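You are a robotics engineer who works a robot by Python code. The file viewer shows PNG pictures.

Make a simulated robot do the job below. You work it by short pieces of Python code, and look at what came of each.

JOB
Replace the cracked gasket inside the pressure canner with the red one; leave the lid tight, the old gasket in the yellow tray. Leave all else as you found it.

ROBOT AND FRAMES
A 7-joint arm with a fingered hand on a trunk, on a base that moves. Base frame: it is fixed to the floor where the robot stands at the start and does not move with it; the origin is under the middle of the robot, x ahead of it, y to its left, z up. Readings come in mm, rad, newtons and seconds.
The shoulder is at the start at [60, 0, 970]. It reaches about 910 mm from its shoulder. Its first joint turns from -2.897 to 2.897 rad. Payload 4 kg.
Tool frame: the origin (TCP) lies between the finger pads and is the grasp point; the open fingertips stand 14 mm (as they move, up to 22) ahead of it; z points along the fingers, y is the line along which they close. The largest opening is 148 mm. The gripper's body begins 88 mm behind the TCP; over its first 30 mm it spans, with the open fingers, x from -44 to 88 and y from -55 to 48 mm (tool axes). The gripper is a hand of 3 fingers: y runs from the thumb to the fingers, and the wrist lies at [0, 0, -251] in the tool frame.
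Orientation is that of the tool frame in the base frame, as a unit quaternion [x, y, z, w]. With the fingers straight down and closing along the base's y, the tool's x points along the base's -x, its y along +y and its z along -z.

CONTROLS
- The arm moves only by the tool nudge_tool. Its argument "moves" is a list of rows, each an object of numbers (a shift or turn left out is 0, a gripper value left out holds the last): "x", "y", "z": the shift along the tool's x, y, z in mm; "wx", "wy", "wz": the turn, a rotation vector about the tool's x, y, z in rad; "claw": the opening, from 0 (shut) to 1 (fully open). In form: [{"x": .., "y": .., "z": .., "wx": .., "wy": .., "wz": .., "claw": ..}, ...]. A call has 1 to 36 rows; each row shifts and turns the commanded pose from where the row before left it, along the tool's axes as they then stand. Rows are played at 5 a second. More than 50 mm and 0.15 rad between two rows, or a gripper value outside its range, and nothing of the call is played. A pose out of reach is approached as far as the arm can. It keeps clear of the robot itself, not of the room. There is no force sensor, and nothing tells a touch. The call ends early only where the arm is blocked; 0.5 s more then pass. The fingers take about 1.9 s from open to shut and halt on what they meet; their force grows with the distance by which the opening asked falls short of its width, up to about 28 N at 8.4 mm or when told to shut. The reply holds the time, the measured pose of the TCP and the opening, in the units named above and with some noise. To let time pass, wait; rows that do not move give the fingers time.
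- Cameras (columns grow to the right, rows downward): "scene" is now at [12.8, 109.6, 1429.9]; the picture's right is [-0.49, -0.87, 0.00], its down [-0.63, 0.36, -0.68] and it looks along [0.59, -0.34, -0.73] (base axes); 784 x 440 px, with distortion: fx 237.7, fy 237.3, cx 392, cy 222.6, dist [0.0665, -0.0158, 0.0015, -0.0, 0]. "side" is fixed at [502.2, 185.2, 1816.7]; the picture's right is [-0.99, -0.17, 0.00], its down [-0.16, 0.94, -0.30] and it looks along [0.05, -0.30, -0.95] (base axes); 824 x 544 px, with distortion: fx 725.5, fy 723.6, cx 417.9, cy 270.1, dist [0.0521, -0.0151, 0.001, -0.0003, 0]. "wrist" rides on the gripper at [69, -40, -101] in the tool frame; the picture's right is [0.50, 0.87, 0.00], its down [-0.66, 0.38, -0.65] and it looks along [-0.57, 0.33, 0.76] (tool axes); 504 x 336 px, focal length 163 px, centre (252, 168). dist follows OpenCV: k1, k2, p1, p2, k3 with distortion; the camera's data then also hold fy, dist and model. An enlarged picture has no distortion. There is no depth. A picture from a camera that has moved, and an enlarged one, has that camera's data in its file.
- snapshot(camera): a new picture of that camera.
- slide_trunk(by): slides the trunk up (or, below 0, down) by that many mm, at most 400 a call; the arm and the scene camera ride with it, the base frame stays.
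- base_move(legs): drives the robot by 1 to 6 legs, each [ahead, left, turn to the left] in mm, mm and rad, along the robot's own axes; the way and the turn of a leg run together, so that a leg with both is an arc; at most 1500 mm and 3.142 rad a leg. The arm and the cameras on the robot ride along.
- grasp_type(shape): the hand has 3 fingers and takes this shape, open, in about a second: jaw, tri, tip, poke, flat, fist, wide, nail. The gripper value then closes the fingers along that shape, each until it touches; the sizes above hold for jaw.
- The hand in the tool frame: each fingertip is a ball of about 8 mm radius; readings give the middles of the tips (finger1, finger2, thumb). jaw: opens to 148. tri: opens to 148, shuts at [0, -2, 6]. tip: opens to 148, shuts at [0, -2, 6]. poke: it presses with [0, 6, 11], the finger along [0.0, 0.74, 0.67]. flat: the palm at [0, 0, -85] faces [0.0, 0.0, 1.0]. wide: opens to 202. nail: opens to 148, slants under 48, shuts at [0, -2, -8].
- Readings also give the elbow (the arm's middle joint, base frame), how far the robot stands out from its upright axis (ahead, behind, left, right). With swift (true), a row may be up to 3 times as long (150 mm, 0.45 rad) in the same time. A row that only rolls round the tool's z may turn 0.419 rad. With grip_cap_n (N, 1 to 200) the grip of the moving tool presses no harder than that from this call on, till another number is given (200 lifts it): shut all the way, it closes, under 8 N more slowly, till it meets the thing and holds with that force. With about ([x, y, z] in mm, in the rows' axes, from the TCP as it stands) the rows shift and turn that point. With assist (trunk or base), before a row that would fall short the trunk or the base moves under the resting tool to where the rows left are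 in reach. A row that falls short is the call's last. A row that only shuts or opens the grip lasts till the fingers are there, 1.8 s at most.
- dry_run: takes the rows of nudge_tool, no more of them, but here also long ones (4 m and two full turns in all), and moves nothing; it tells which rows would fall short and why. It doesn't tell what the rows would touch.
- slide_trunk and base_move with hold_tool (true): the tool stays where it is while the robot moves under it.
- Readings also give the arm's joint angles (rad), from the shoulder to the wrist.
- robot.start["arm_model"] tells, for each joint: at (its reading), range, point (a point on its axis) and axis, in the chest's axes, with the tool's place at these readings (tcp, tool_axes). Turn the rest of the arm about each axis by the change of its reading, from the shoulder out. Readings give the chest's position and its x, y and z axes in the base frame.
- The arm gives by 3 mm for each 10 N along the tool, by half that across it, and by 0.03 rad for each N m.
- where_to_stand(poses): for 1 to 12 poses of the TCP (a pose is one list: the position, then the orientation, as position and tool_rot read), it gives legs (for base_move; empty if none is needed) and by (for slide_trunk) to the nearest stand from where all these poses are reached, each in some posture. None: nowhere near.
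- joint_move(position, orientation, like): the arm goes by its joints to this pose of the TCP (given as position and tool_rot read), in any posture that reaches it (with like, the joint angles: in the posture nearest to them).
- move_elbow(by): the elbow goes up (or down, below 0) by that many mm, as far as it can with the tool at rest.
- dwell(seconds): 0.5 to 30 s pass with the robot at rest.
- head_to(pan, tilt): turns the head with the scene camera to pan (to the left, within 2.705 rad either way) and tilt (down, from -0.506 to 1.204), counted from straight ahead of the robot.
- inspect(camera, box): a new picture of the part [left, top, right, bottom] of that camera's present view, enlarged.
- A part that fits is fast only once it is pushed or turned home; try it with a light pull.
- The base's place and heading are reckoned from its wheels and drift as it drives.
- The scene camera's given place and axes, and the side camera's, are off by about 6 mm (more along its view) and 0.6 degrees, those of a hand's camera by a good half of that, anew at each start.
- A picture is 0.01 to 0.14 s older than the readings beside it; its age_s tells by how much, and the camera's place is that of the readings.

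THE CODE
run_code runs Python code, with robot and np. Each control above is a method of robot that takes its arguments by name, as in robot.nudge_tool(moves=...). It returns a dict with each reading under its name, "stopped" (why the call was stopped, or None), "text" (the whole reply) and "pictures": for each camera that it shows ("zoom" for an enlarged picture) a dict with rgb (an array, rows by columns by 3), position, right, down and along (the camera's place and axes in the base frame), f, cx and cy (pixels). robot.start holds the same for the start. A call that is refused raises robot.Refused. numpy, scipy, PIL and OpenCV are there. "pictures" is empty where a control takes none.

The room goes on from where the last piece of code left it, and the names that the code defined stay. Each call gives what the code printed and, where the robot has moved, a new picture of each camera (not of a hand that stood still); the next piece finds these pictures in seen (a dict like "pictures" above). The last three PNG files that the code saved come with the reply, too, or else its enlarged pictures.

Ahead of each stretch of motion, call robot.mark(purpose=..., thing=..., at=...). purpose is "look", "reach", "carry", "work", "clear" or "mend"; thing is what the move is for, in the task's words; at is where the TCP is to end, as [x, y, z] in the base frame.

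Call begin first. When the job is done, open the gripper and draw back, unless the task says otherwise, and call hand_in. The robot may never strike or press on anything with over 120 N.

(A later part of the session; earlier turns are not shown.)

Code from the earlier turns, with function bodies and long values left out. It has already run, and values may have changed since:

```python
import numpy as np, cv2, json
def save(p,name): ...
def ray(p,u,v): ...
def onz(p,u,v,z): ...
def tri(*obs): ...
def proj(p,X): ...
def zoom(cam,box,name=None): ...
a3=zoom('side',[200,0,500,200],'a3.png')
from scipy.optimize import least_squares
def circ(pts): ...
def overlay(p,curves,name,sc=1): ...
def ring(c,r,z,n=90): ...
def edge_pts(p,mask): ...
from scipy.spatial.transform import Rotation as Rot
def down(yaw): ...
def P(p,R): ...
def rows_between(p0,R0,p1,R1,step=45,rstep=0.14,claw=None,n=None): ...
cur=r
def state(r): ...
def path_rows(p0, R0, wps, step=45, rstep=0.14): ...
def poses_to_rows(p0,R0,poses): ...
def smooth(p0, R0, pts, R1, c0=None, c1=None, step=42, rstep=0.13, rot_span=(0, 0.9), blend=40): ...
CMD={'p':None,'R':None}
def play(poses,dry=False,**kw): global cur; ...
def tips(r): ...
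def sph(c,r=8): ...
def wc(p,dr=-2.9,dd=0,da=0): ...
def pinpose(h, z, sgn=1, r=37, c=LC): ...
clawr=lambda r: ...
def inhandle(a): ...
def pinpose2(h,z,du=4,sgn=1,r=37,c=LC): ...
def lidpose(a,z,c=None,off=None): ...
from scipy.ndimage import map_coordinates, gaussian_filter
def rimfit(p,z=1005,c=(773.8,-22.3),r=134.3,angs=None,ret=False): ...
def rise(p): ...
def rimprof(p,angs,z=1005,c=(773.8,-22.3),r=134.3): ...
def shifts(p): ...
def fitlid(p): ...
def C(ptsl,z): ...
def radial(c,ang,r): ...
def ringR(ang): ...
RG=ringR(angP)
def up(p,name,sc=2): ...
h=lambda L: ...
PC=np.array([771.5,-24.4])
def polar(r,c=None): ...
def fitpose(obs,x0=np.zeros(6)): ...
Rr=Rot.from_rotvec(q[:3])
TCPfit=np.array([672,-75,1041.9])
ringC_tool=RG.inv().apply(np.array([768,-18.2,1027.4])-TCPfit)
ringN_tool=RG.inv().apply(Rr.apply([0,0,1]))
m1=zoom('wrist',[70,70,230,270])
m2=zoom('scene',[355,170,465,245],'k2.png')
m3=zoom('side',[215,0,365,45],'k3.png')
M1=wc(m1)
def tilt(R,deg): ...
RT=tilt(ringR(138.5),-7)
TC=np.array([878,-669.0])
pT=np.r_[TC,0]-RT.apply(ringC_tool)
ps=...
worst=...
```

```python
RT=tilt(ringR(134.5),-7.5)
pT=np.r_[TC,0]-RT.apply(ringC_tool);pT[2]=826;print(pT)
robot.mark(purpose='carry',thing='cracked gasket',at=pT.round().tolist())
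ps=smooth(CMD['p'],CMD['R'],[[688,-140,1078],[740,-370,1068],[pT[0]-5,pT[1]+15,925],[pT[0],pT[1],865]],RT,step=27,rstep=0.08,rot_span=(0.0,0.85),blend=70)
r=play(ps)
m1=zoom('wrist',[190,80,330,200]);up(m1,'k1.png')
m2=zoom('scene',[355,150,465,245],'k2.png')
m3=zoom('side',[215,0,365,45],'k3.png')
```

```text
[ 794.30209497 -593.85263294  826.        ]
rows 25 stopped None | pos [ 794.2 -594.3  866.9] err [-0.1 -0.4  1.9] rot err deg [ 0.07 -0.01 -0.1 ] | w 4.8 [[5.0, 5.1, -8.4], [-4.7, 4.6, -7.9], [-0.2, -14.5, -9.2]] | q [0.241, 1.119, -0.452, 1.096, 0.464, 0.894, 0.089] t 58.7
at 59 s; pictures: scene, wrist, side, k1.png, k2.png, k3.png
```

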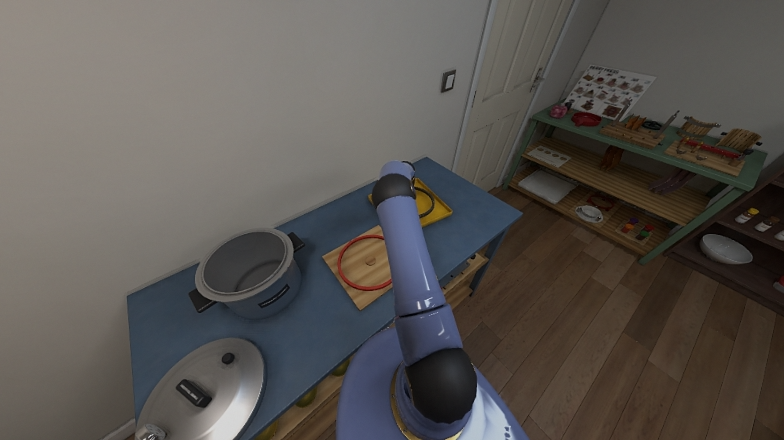

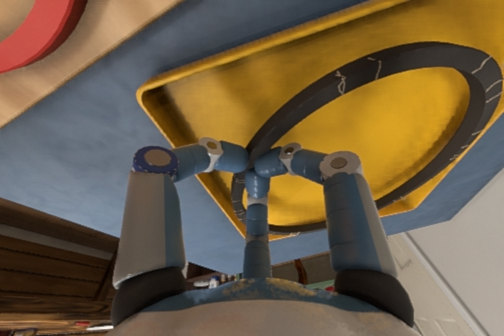

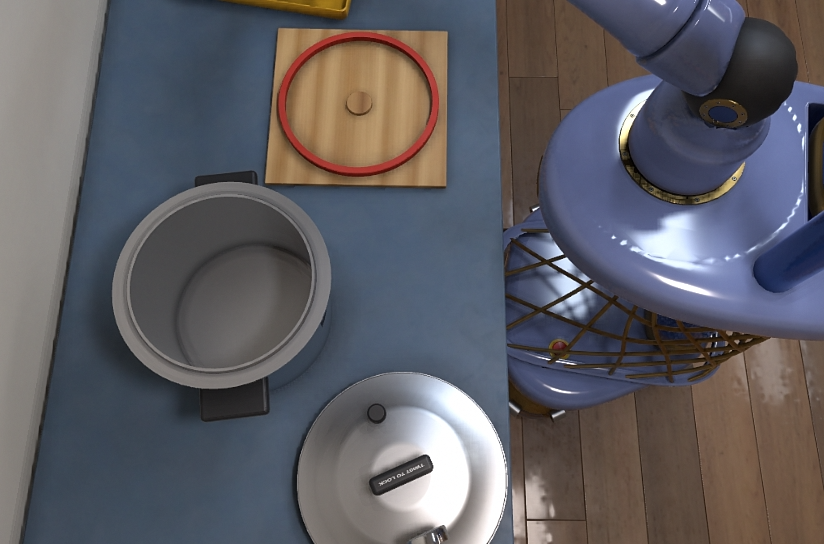

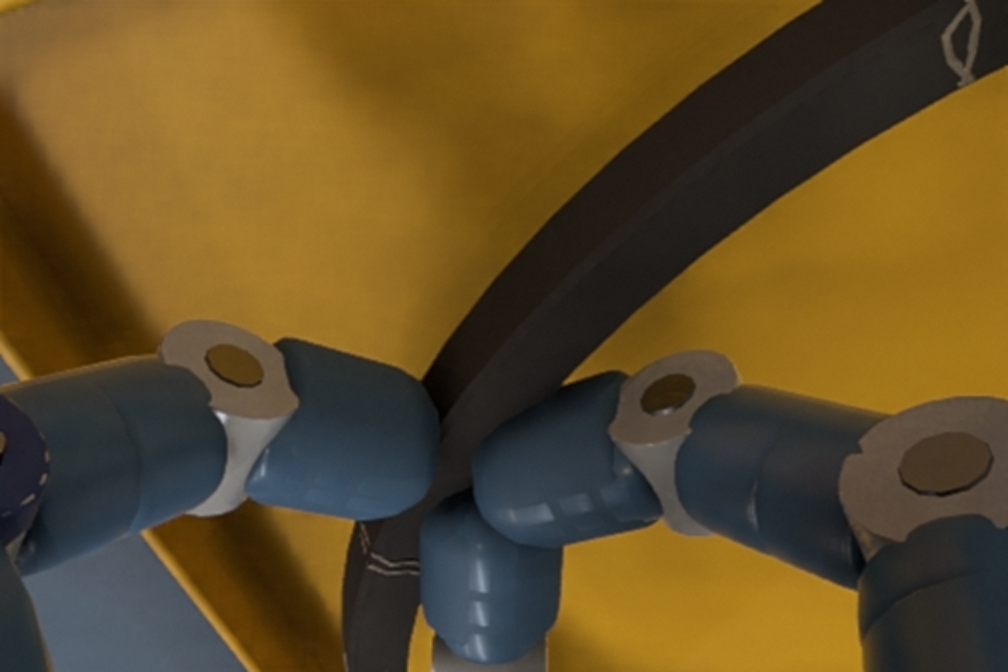

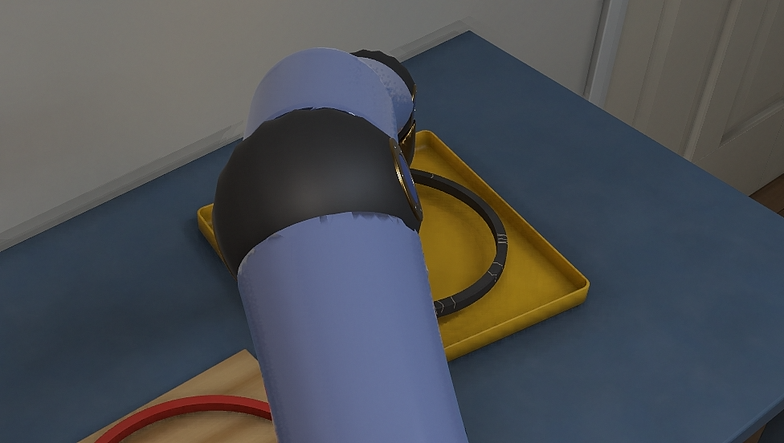

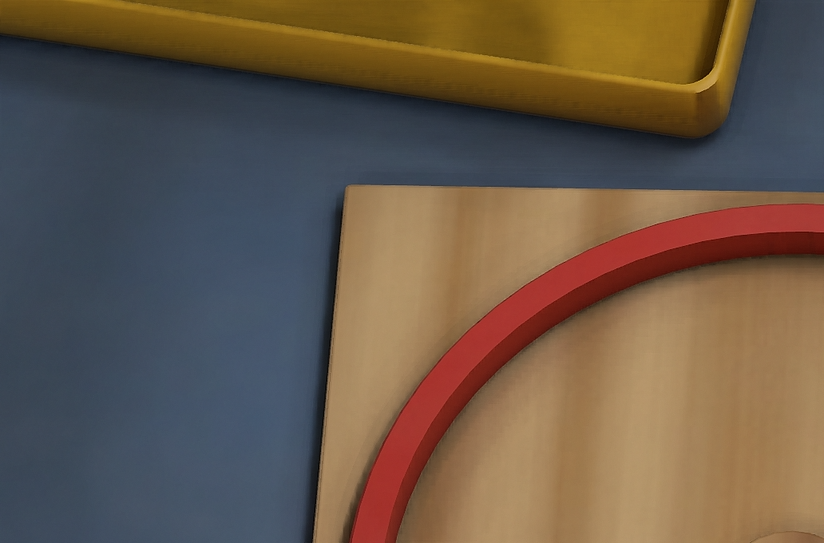

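```python
W=wc(seen['wrist'])
for z in (838,842): print(z,[onz(W,u,v,z).round().tolist() for u,v in [(137,93),(250,45),(370,2),(243,238),(415,209)]])
print(tri((W,137,93),(m3,705,90)))
p,R=state(cur);ctr=p+R.apply(ringC_tool);print('ring centre',ctr)
nn=R.apply(ringN_tool);a=np.cross(nn,[1,0,0]);a/=np.linalg.norm(a);b_=np.cross(nn,a);t=np.linspace(0,6.28,120)
Q=ctr+113*(np.outer(np.cos(t),a)+np.outer(np.sin(t),b_))
overlay(W,[(Q,(255,0,0))],'k1.png',sc=2)
EMPTY=zoom('side',[80,150,360,430])
n1=zoom('side',[105,250,165,330],'k2.png')
n2=zoom('scene',[185,220,315,320],'k3.png')
n3=zoom('side',[160,170,320,270]);n4=zoom('side',[260,260,345,350]);n5=zoom('side',[180,350,270,400]);n6=zoom('scene',[235,220,310,275])
REDREF=zoom('side',[200,0,500,200])
```

```text
838 [[731.0, -531.0, 838.0], [812.0, -528.0, 838.0], [883.0, -528.0, 838.0], [723.0, -796.0, 838.0], [1033.0, -839.0, 838.0]]
842 [[733.0, -531.0, 842.0], [812.0, -527.0, 842.0], [880.0, -527.0, 842.0], [725.0, -787.0, 842.0], [1026.0, -828.0, 842.0]]
(array([ 738.8, -526.3,  845.7]), [4.3, 4.3])
ring centre [ 877.76052903 -669.60022032  866.96934601]
at 59 s; pictures: k1.png, k2.png, k3.png
```

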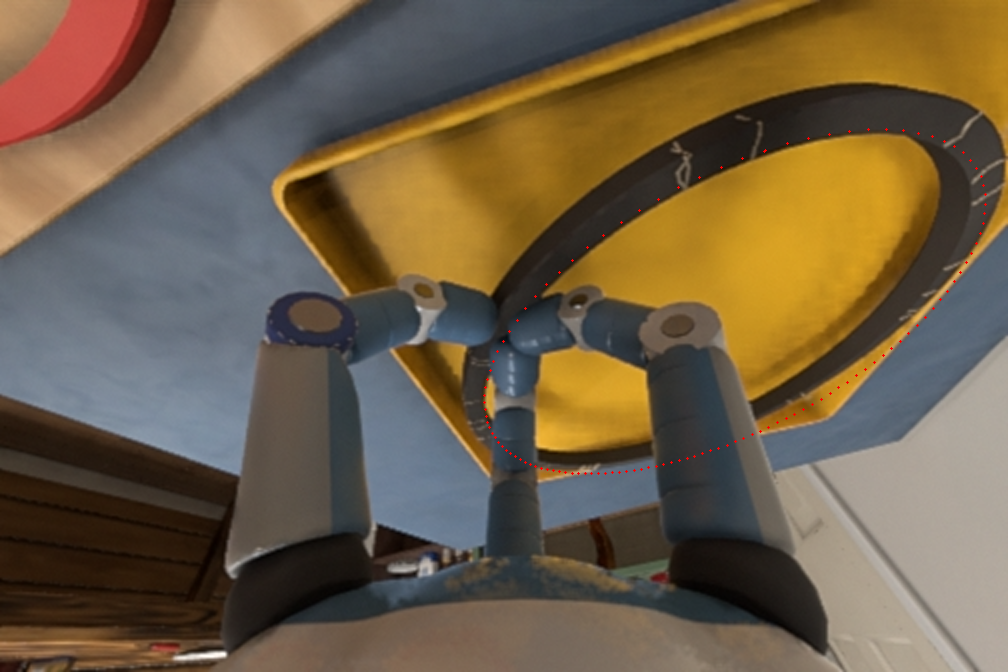

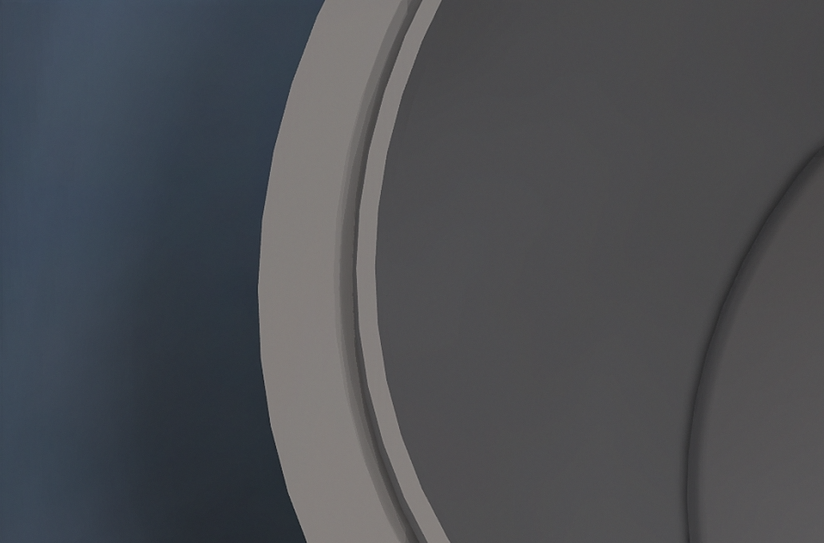

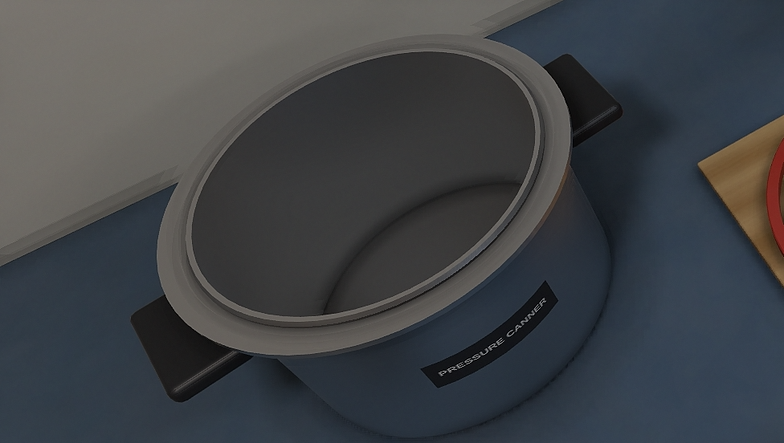

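```python
r=play([(np.r_[pT[:2],z],RT,0.0) for z in (858,848,839,832,828,826)])
m1=zoom('wrist',[190,80,330,200]);up(m1,'k1.png')
m2=zoom('scene',[385,165,465,235],'k2.png')
m3=zoom('side',[215,0,365,45],'k3.png')
```

```text
rows 6 stopped None | pos [ 794.5 -594.4  829.6] err [ 0.2 -0.5  3.6] rot err deg [-0.1 -0.2 -0.1] | w 4.5 [[5.0, 5.1, -8.4], [-4.7, 4.6, -7.9], [0.4, -16.2, -9.0]] | q [0.251, 1.18, -0.429, 1.087, 0.475, 0.833, 0.084] t 60.1
at 60 s; pictures: scene, wrist, side, k1.png, k2.png, k3.png
```

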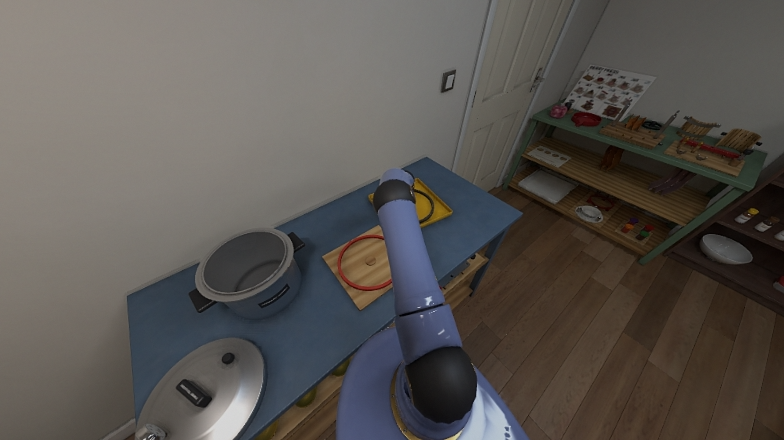

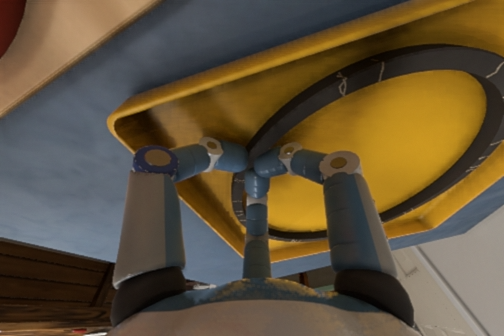

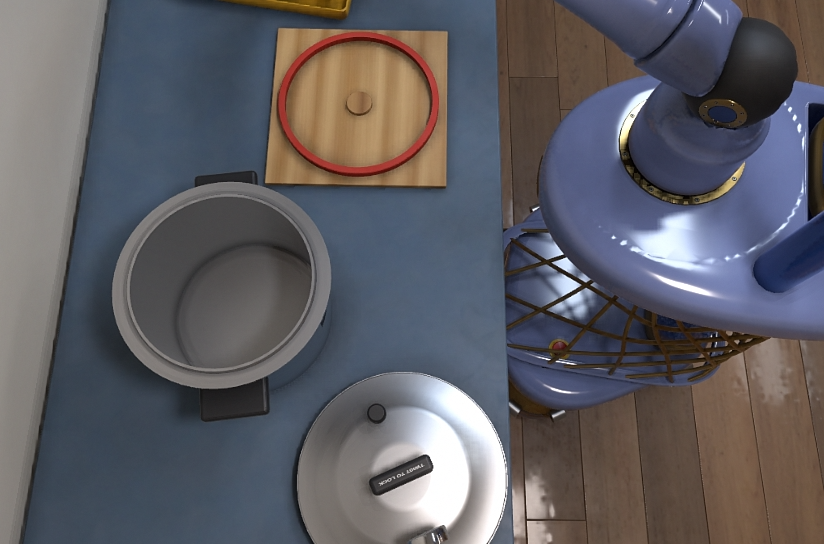

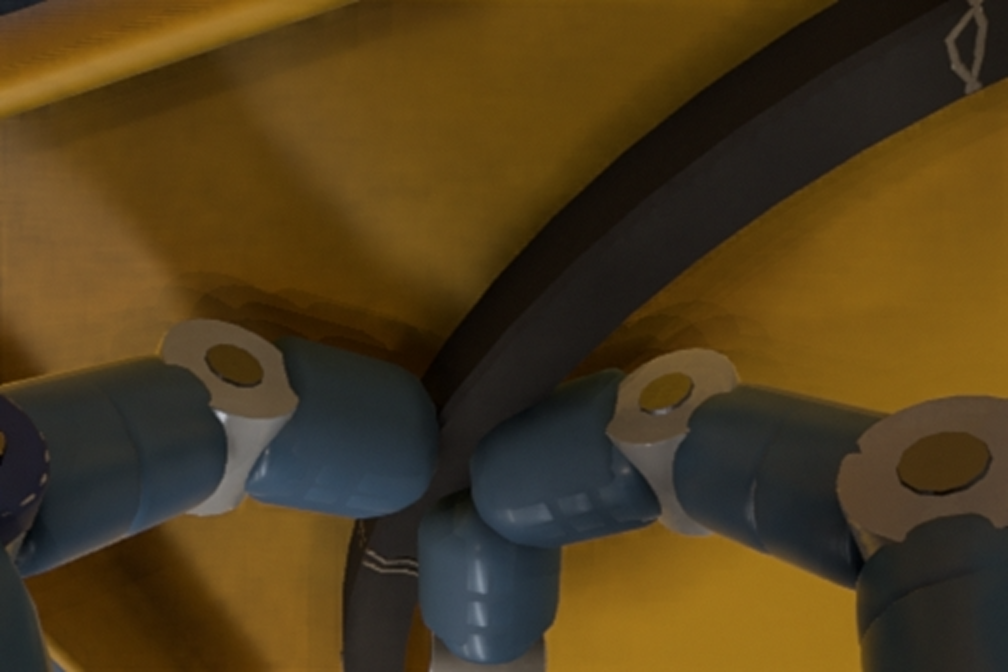

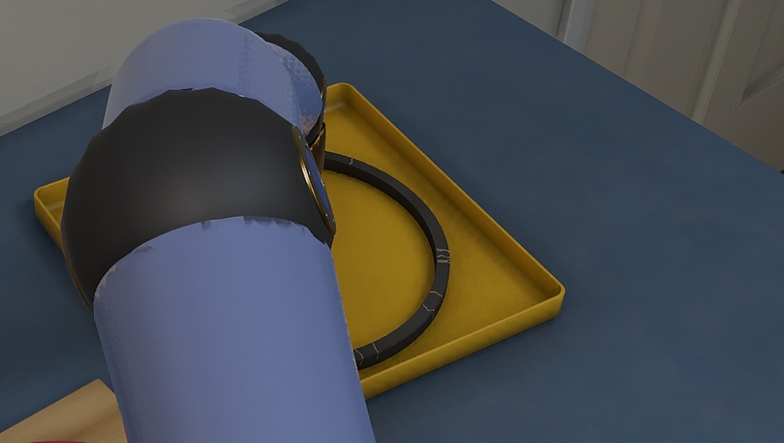

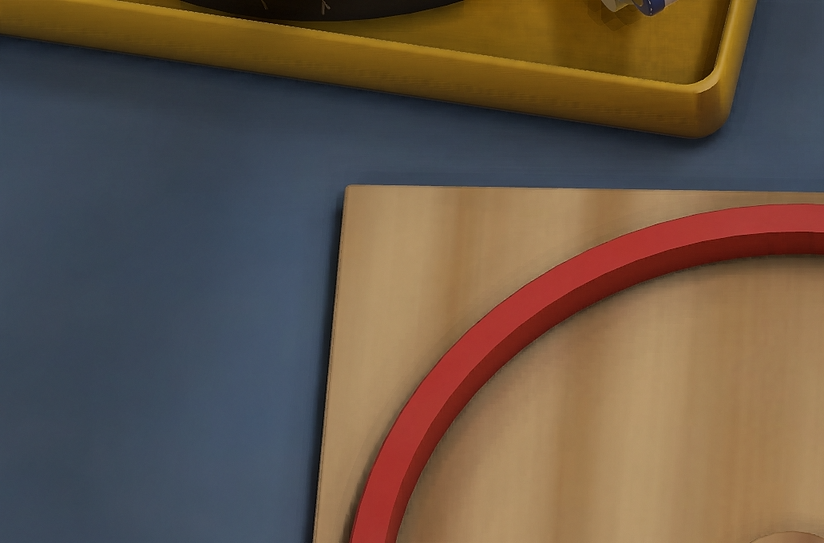

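```python
robot.mark(purpose='clear',thing='cracked gasket',at=[round(pT[0]),round(pT[1]),870])
cl=25/147.8
r=play([(np.r_[pT[:2],827],RT,cl),(np.r_[pT[:2],828],RT,cl)])
RC=np.array([687.5,-376.0]);angR=172.0;RR=ringR(angR)
rp=radial(RC,angR,111.3)
robot.mark(purpose='reach',thing='red gasket',at=[round(rp[0]),round(rp[1]),830])
ps=smooth(CMD['p'],CMD['R'],[[pT[0],pT[1],885],[rp[0]+20,rp[1]-25,885],[rp[0],rp[1],856]],RR,c0=None,c1=cl,rot_span=(0.12,0.92),blend=35)
r=play(ps)
k0=seen['wrist']
k1=zoom('wrist',[220,60,370,160]);up(k1,'k1.png')
k2=zoom('wrist',[225,170,360,260]);up(k2,'k2.png')
k3=zoom('wrist',[354,30,504,230]);up(k3,'k3.png')
```

```text
rows 2 stopped None | pos [ 794.3 -594.9  829.2] err [-0.  -1.   1.2] rot err deg [-0.14 -0.09 -0.11] | w 23.0 [[17.2, 10.1, -8.0], [-18.2, 10.3, -7.9], [0.7, -21.4, -8.3]] | q [0.251, 1.182, -0.431, 1.086, 0.475, 0.834, 0.086] t 61.0
rows 11 stopped None | pos [ 577.1 -360.5  856.7] err [-0.2  0.   0.7] rot err deg [-0.16  0.01  0.13] | w 25.2 [[18.2, 8.9, -8.2], [-18.2, 10.3, -7.9], [0.7, -21.4, -8.3]] | q [-0.024, 0.579, -0.222, 2.26, 0.37, 0.333, -0.379] t 63.6
at 64 s; pictures: scene, wrist, side, k1.png, k2.png, k3.png
```

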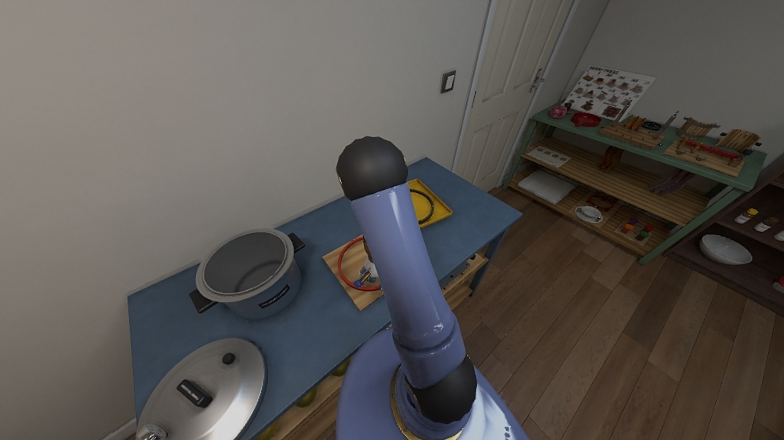

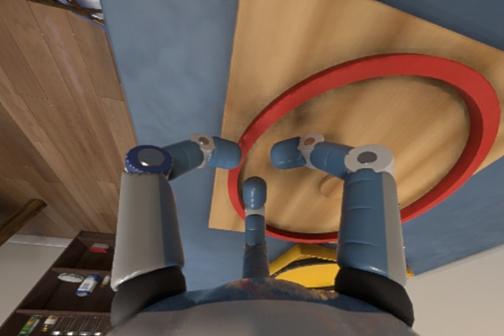

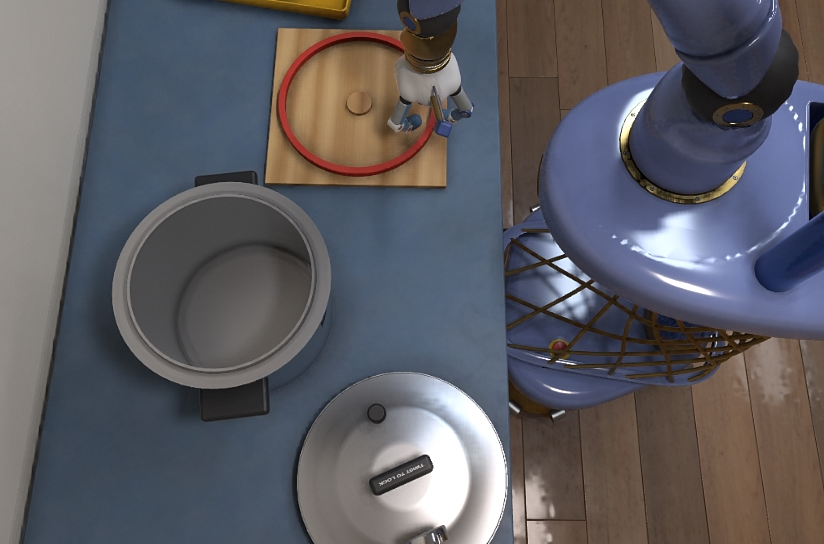

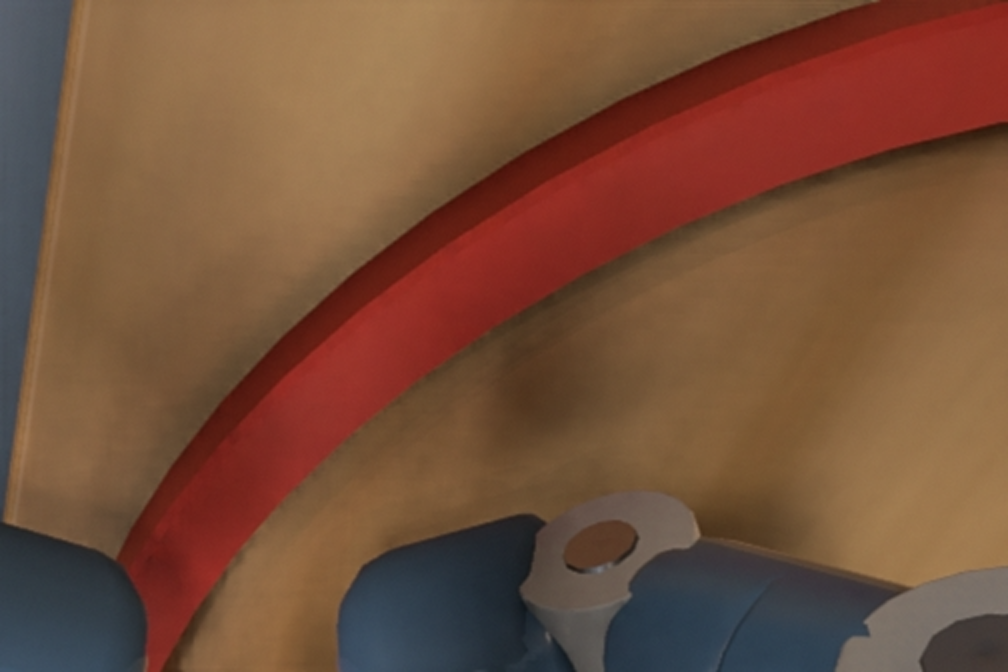

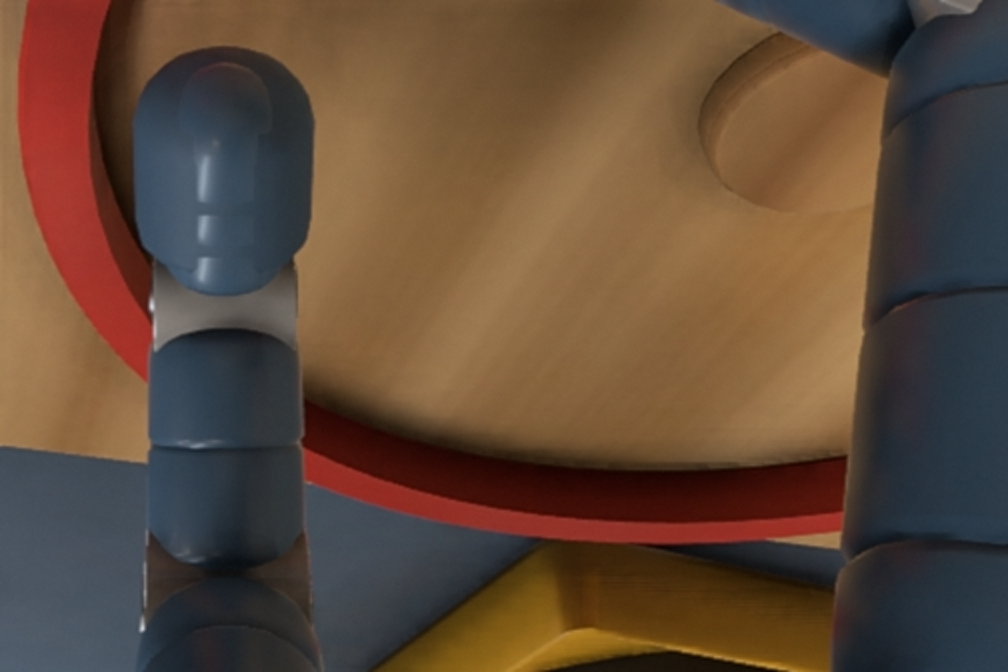

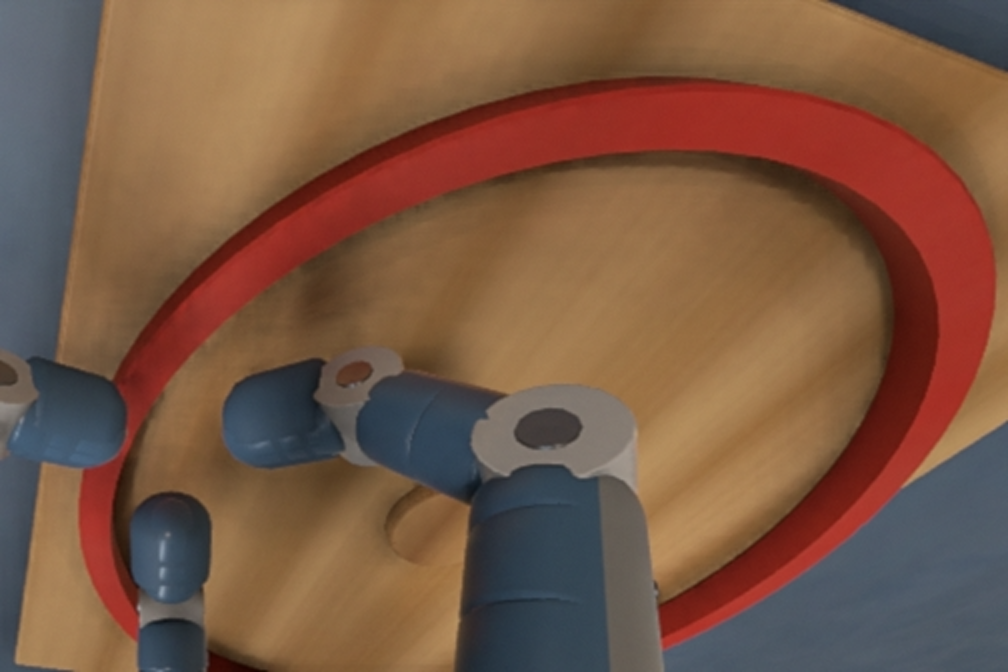

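```python
K1,K2,K3=wc(k1),wc(k2),wc(k3)
rin=h([(K1,1000,123),(K1,800,179),(K1,600,266),(K1,420,380),(K1,280,503),(K1,180,640),(K2,100,20),(K2,88,130),(K2,110,245),(K2,310,452),(K2,480,505),(K2,650,522),(K2,830,512),(K3,670,151),(K3,820,176),(K3,915,250),(K3,938,320),(K3,900,440),(K3,800,545),(K3,680,620)])
rbot=h([(K2,310,405),(K2,480,458),(K2,650,471),(K2,830,458),(K3,890,310),(K3,860,425),(K3,780,522),(K3,680,594),(K2,130,225),(K3,875,245)])
for nm,pl,zs in (('top',rin,(834,836,838,840)),('bot',rbot,(822,824,826,828))):
    print(nm,[(z,)+C(pl,z) for z in zs])
```

```text
top [(834, array([ 692. , -381.8,  119. ]), 1.22), (836, array([ 689.6, -380.3,  117.1]), 1.2), (838, array([ 687.2, -378.7,  115.2]), 1.18), (840, array([ 684.8, -377.2,  113.2]), 1.16)]
bot [(822, array([ 693.4, -381.7,  120.5]), 0.65), (824, array([ 691.2, -380.4,  118.8]), 0.64), (826, array([ 689., -379.,  117.]), 0.63), (828, array([ 686.9, -377.6,  115.3]), 0.63)]
at 64 s; pictures: none, as the robot has not moved
```

```python
RC=np.array([685.3,-377.3]);rp=radial(RC,angR,111.3)
robot.mark(purpose='reach',thing='red gasket',at=[round(rp[0]),round(rp[1]),831])
r=play([(np.r_[rp,z],RR,None) for z in (850,842,836,832.5,831)]);print(polar(r,RC))
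r=play([(np.r_[rp,831],RR,0.0)],grip_cap_n=8);print(polar(r,RC))
k4=zoom('wrist',[190,80,330,200]);up(k4,'k1.png')
robot.mark(purpose='carry',thing='red gasket',at=[672,-75,996])
r=play([(np.r_[rp,z],RR,0.0) for z in (831.5,835,842,850,858,866,874,882,890)],grip_cap_n=24);print(polar(r,RC))
k5=zoom('wrist',[190,80,330,200]);up(k5,'k2.png')
k7=zoom('side',[200,0,500,200],'k3.png')
```

```text
rows 5 stopped None | pos [ 575.1 -362.4  832.1] err [ 0.  -0.6  1.1] rot err deg [-0.08  0.09  0.13] | w 25.3 [[18.2, 8.9, -8.2], [-18.2, 10.3, -7.9], [0.7, -21.4, -8.3]] | q [0.028, 0.649, -0.169, 2.251, 0.394, 0.267, -0.408] t 64.9
[[103.8, 840.3], [102.6, 840.0], [132.6, 840.4]]
rows 1 stopped None | pos [ 575.  -362.4  832.1] err [-0.1 -0.6  1.1] rot err deg [-0.09 -0.08  0.13] | w 7.8 [[6.8, 4.4, -7.9], [-6.7, 3.0, -6.9], [-0.4, -18.9, -8.3]] | q [0.028, 0.649, -0.169, 2.253, 0.394, 0.267, -0.41] t 66.4
[[107.1, 840.0], [108.5, 839.0], [130.2, 840.4]]
rows 9 stopped None | pos [ 574.2 -361.7  891.2] err [-0.9  0.1  1.2] rot err deg [-0.08  0.09  0.13] | w 5.6 [[5.2, 3.9, -8.1], [-4.9, 3.7, -8.8], [0.7, -15.3, -9.4]] | q [-0.07, 0.482, -0.281, 2.269, 0.314, 0.428, -0.333] t 68.6
[[108.4, 899.3], [108.6, 900.0], [127.5, 900.6]]
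at 69 s; pictures: scene, wrist, side, k1.png, k2.png, k3.png
```

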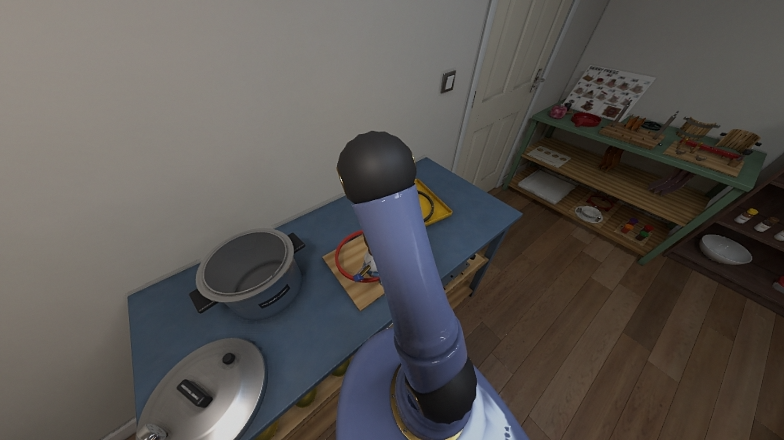

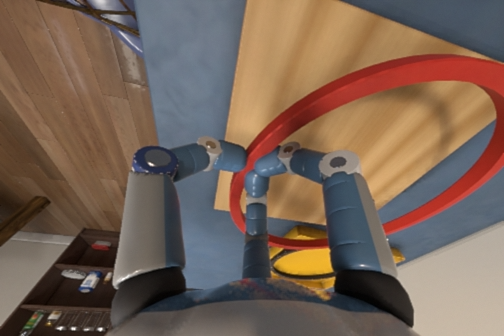

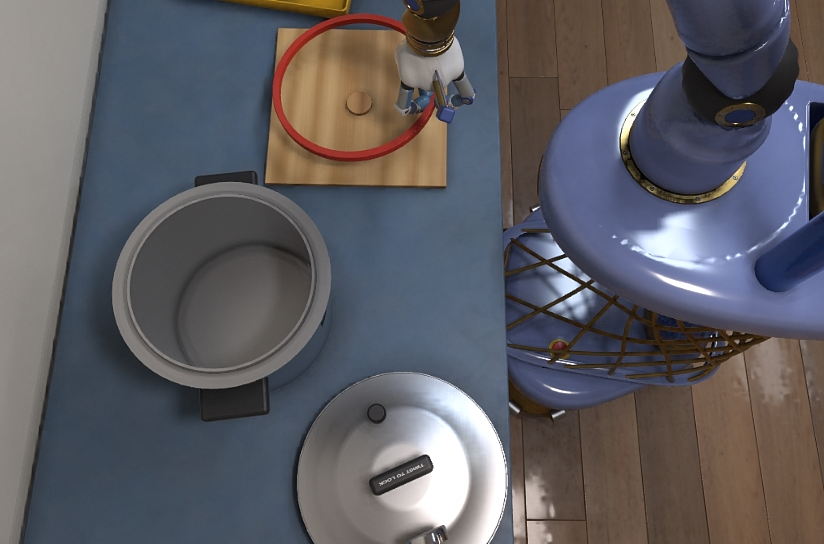

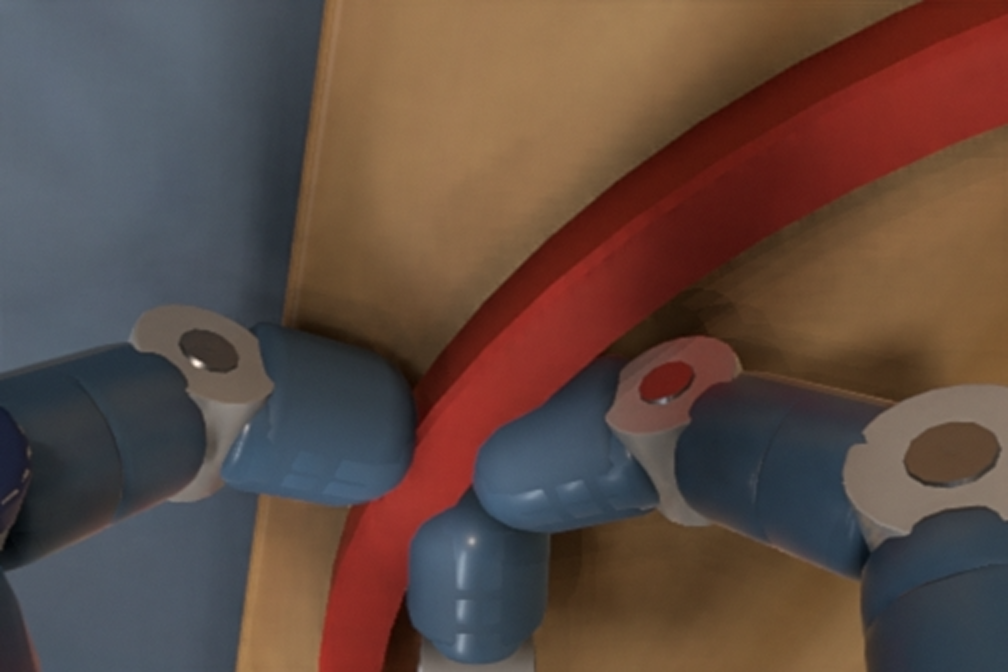

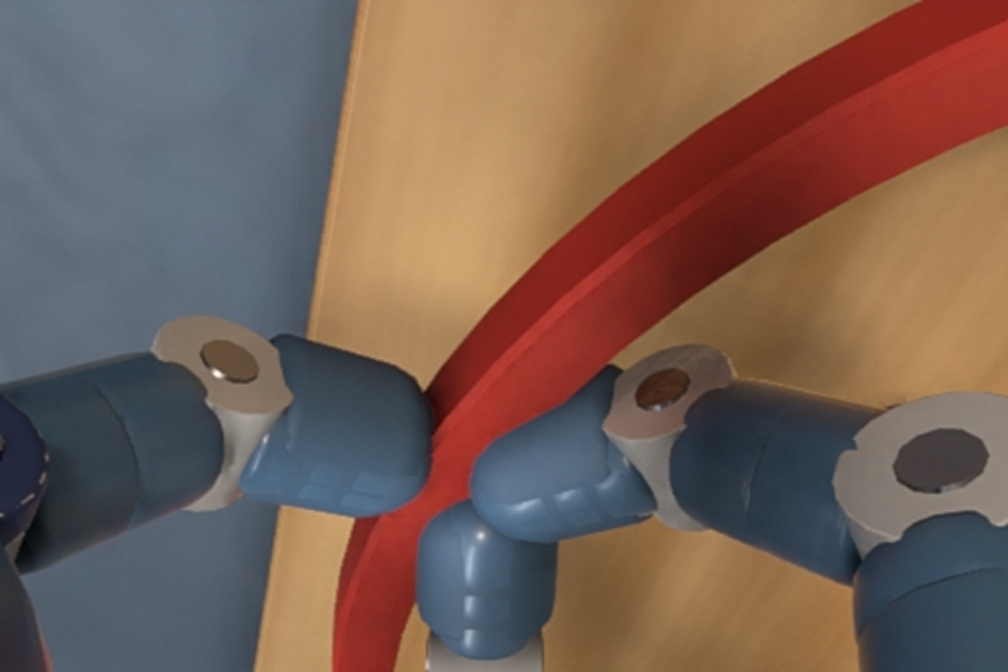

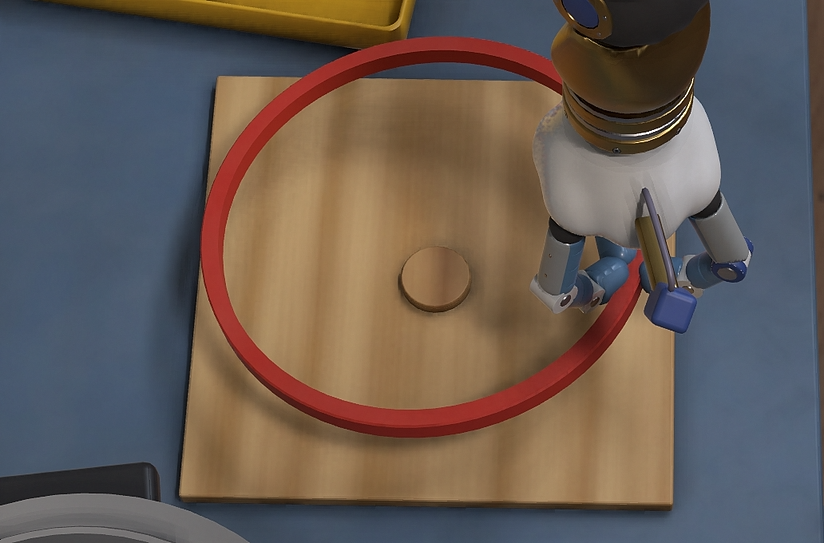

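```python
def rededges(p,thr=None):
    im=gaussian_filter(np.asarray(p['rgb']).astype(float),(0.6,0.6,0))
    f=(im[...,0]-1.0*im[...,1]-0.55*im[...,2])/(im.sum(2)+15)
    from scipy.ndimage import binary_opening
    m=binary_opening((im[...,0]>1.95*im[...,1])&(im[...,0]>1.9*im[...,2])&(im[...,0]>35),iterations=1).astype(np.uint8)
    cs,_=cv2.findContours(m,cv2.RETR_LIST,cv2.CHAIN_APPROX_NONE)
    pts=np.concatenate([c[:,0] for c in cs if len(c)>80]).astype(float)
    g=gaussian_filter(m.astype(float),1.5);gy,gx=np.gradient(g)
    nx=-map_coordinates(gx,[pts[:,1],pts[:,0]],order=1);ny=-map_coordinates(gy,[pts[:,1],pts[:,0]],order=1);nn=np.hypot(nx,ny)+1e-9
    pts=pts+0.5*np.stack([nx,ny],1)/nn[:,None]
    H,Wd=m.shape;ok=(pts[:,0]>3)&(pts[:,1]>3)&(pts[:,0]<Wd-4)&(pts[:,1]<H-4)
    return pts[ok]
def rays(p,pts):
    d=((pts[:,0]-p['cx'])/p['f'])[:,None]*np.array(p['right'])+((pts[:,1]-p['cy'])/p['f'])[:,None]*np.array(p['down'])+np.array(p['along'])
    return np.array(p['position'],float),d
DIM=[113.0,123.0,11.5]
def ringres(q,o,d,dim=None):
    Ri,Ro,Hh=DIM if dim is None else dim
    R=Rot.from_rotvec([q[3],q[4],0]);o2=R.inv().apply(o-q[:3]);d2=R.inv().apply(d)
    rt=np.hypot(*(o2[:2]+d2[:,:2]*((0-o2[2])/d2[:,2])[:,None]).T);rb=np.hypot(*(o2[:2]+d2[:,:2]*((-Hh-o2[2])/d2[:,2])[:,None]).T)
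    a=np.minimum(rt,rb)-Ro;b=np.maximum(rt,rb)-Ri
    return np.where(np.abs(a)<np.abs(b),a,b)
def ringfit(pics,q0):
    D=[rays(p,rededges(p)) for p in pics]
    f=lambda q:np.concatenate([ringres(q,o,d) for o,d in D])
    q=np.array(q0,float)
    for fs in (3,1,0.3): q=least_squares(f,q,loss='cauchy',f_scale=fs,x_scale=[1,1,1,.01,.01]).x
    return q,float(np.median(np.abs(f(q))))
o,d=rays(REDREF,rededges(REDREF))
s=least_squares(lambda x:ringres(np.array([x[0],x[1],838,0,0]),o,d,x[2:]),[688.5,-374,113,123,11.5],loss='cauchy',f_scale=0.3);print(s.x,np.median(np.abs(s.fun)))
DIM=list(s.x[2:])
print('flat',*ringfit([REDREF],[688,-374,838,0,0]))
q,e=ringfit([k7],[686,-376,885,0,0.08]);print(q[:3].round(1),np.degrees(q[3:]).round(2),e)
kk=zoom('wrist',[200,30,504,270]);qw,e=ringfit([wc(kk)],[686,-376,885,0,0.08]);print('wrist',qw[:3].round(1),np.degrees(qw[3:]).round(2),e)
qf,e=ringfit([K3,K2],[686,-376,840,0,0.0]);print('wrist flat',qf[:3].round(1),np.degrees(qf[3:]).round(2),e)
```

```text
[ 688.53829889 -373.55828043  111.6706349   122.46348025    8.39410286] 0.21103910748327337
flat [ 6.88430256e+02 -3.73218598e+02  8.38680060e+02  2.02847087e-03
  8.53903126e-04] 0.21186163239950417
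[ 689.4 -371.6  888.6] [1.13 4.8 ] 0.32571897680892903
wrist [ 685.6 -373.   896.4] [2.91 1.18] 0.951688483784082
wrist flat [ 683.7 -375.8  841.1] [ 0.06 -0.16] 0.30036121279913175
at 69 s; pictures: 176_zoom.png
```

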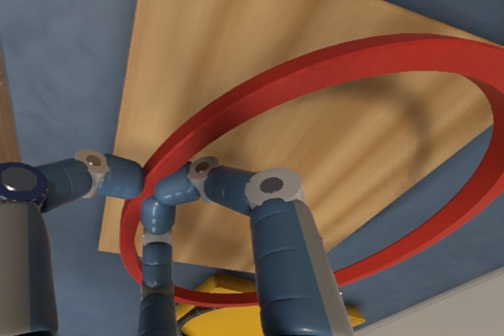

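```python
cS=q[:3]+np.array([-3.5,-3.6,2]);nS=Rot.from_rotvec([q[3],q[4],0]).apply([0,0,1])
ringC_tool=RR.inv().apply(cS-CMD['p']);ringN_tool=RR.inv().apply(nS);print(ringC_tool,ringN_tool)
RP=tilt(ringR(204.0),-3.5)*Rot.from_rotvec([0,np.radians(0),0])
print('normal',RP.apply(ringN_tool).round(3))
pH=np.r_[PC,0]-RP.apply(ringC_tool);pH[2]=1014;print(pH)
robot.mark(purpose='carry',thing='red gasket',at=[round(pH[0]),round(pH[1]),995])
ps=smooth(CMD['p'],CMD['R'],[[580,-345,1035],[pH[0]-12,pH[1]-45,1040],pH],RP,step=26,rstep=0.08,rot_span=(0.15,0.9),blend=70)
worst=1e9
for p,R,c in ps:
    ctr=p+R.apply(ringC_tool);nn=R.apply(ringN_tool);a=np.cross(nn,[1,0,0]);a/=np.linalg.norm(a);b_=np.cross(nn,a)
    t=np.linspace(0,6.28,60);Q=ctr+123*(np.outer(np.cos(t),a)+np.outer(np.sin(t),b_))
    dd=np.hypot(*(Q[:,:2]-PC).T)
    for rad,zz in ((140,996),(180,963)):
        m=dd<rad
        if m.any(): worst=min(worst,(Q[m,2]-12-zz).min())
print('clear',worst,len(ps),play(ps,dry=True))
if worst>8:
    r=play(ps)
    k7=zoom('side',[80,150,360,430],'k1.png')
    k6=zoom('scene',[185,220,315,320],'k2.png')
    q,e=ringfit([k7],[773,-22,1020,0,0.0]);print(q[:3].round(1),np.degrees(q[3:]).round(2),e)
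```

```text
[  2.12491971 111.60889565  -0.5886686 ] [-0.00784312  0.08557232 -0.99630109]
normal [0.026 0.003 1.   ]
[ 670.62748904  -71.63734964 1014.        ]
clear 10.228138885459657 18 every row is in reach
fingertips at the last pose, as now bent (base frame): [[671.0, -66.0, 1024.0], [675.0, -75.0, 1024.0], [655.0, -79.0, 1023.0]]
rows 18 stopped None | pos [ 669.6  -73.  1015.4] err [-1.  -1.4  1.4] rot err deg [-0.4  -0.06 -0.09] | w 5.3 [[5.2, 3.9, -8.1], [-4.9, 3.7, -8.8], [0.7, -15.3, -9.4]] | q [-0.595, 0.489, -0.14, 1.691, 0.073, 0.908, 0.007] t 72.7
[ 772.3  -21.1 1020.4] [-0.39  1.91] 0.22657325188018262
at 73 s; pictures: scene, wrist, side, k1.png, k2.png
```

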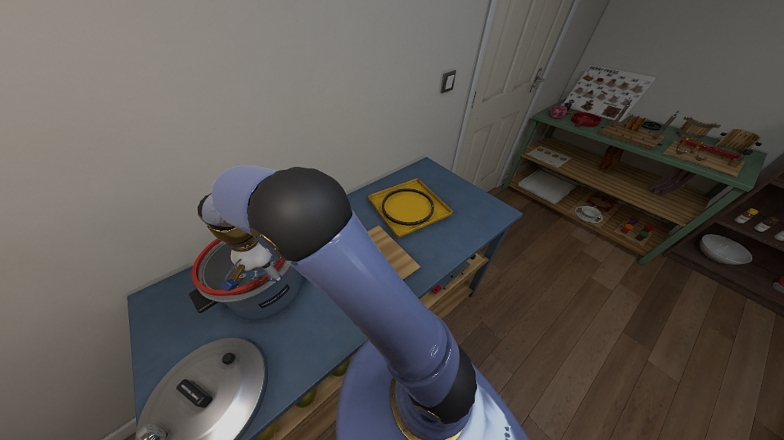

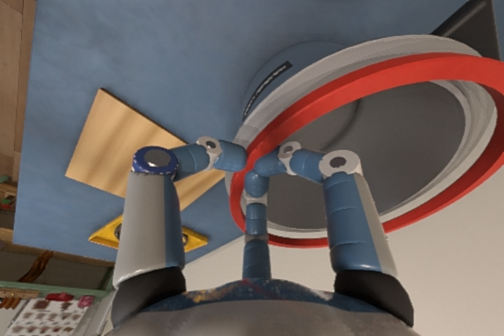

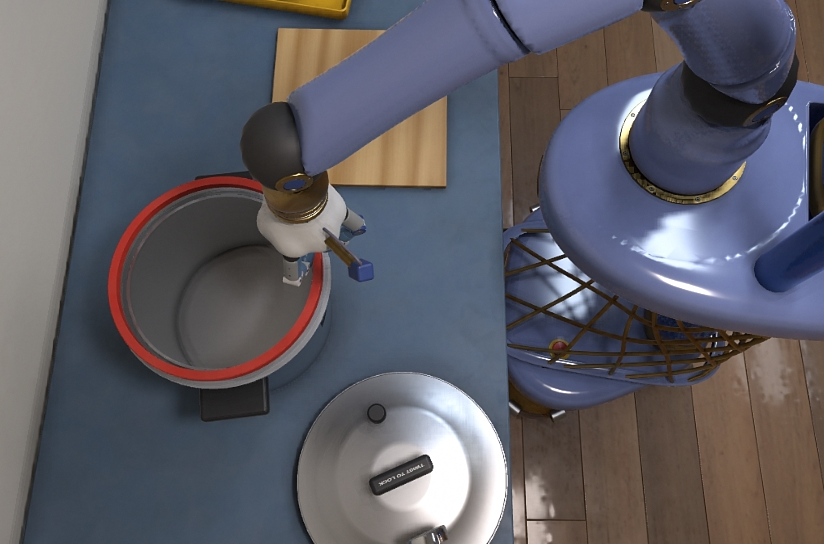

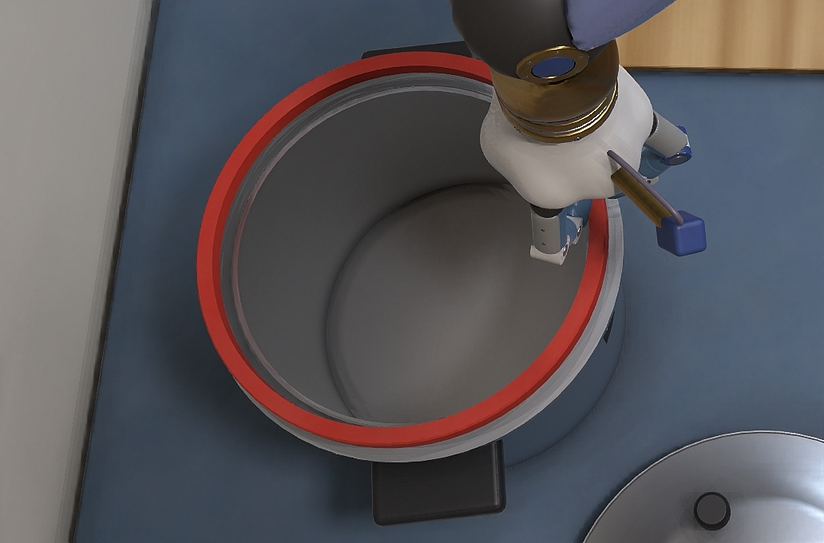

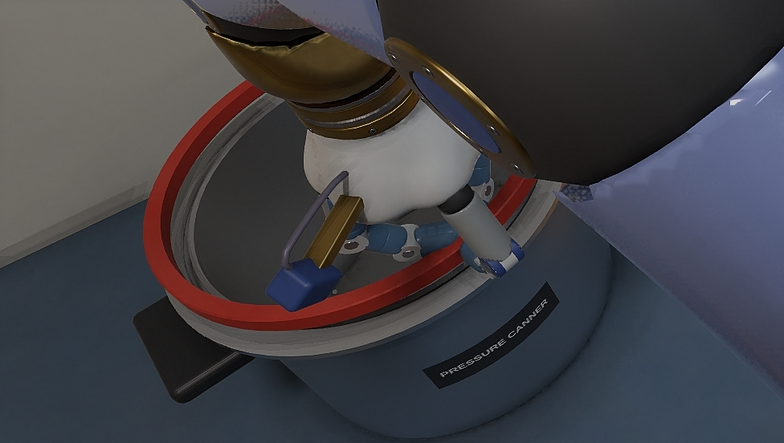

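```python
pS=pH[:2]+np.array([0.4,-1.2])
r=play([(np.r_[pS,z],RP,0.0) for z in (1010,1005,1001,998,995.5,993.5)]);print(polar(r))
k7=zoom('side',[80,150,360,430],'k1.png')
k6=zoom('scene',[185,220,315,320],'k2.png')
k5=zoom('wrist',[190,40,504,260]);up(k5,'k3.png')
q,e=ringfit([k7],[773,-22,1002,0,0.0]);print(q[:3].round(1),np.degrees(q[3:]).round(2),e)
```

```text
rows 6 stopped None | pos [670.1 -73.  996.2] err [-0.9 -0.2  2.7] rot err deg [ 0.05 -0.22  0.08] | w 5.2 [[5.2, 3.9, -8.1], [-4.9, 3.7, -8.8], [0.7, -15.3, -9.4]] | q [-0.586, 0.513, -0.133, 1.719, 0.082, 0.852, -0.002] t 74.1
[[109.1, 1004.5], [109.6, 1005.2], [128.3, 1004.6]]
[ 772.4  -22.1 1002.4] [0.   0.56] 0.20698456892310446
at 74 s; pictures: scene, wrist, side, k1.png, k2.png, k3.png
```

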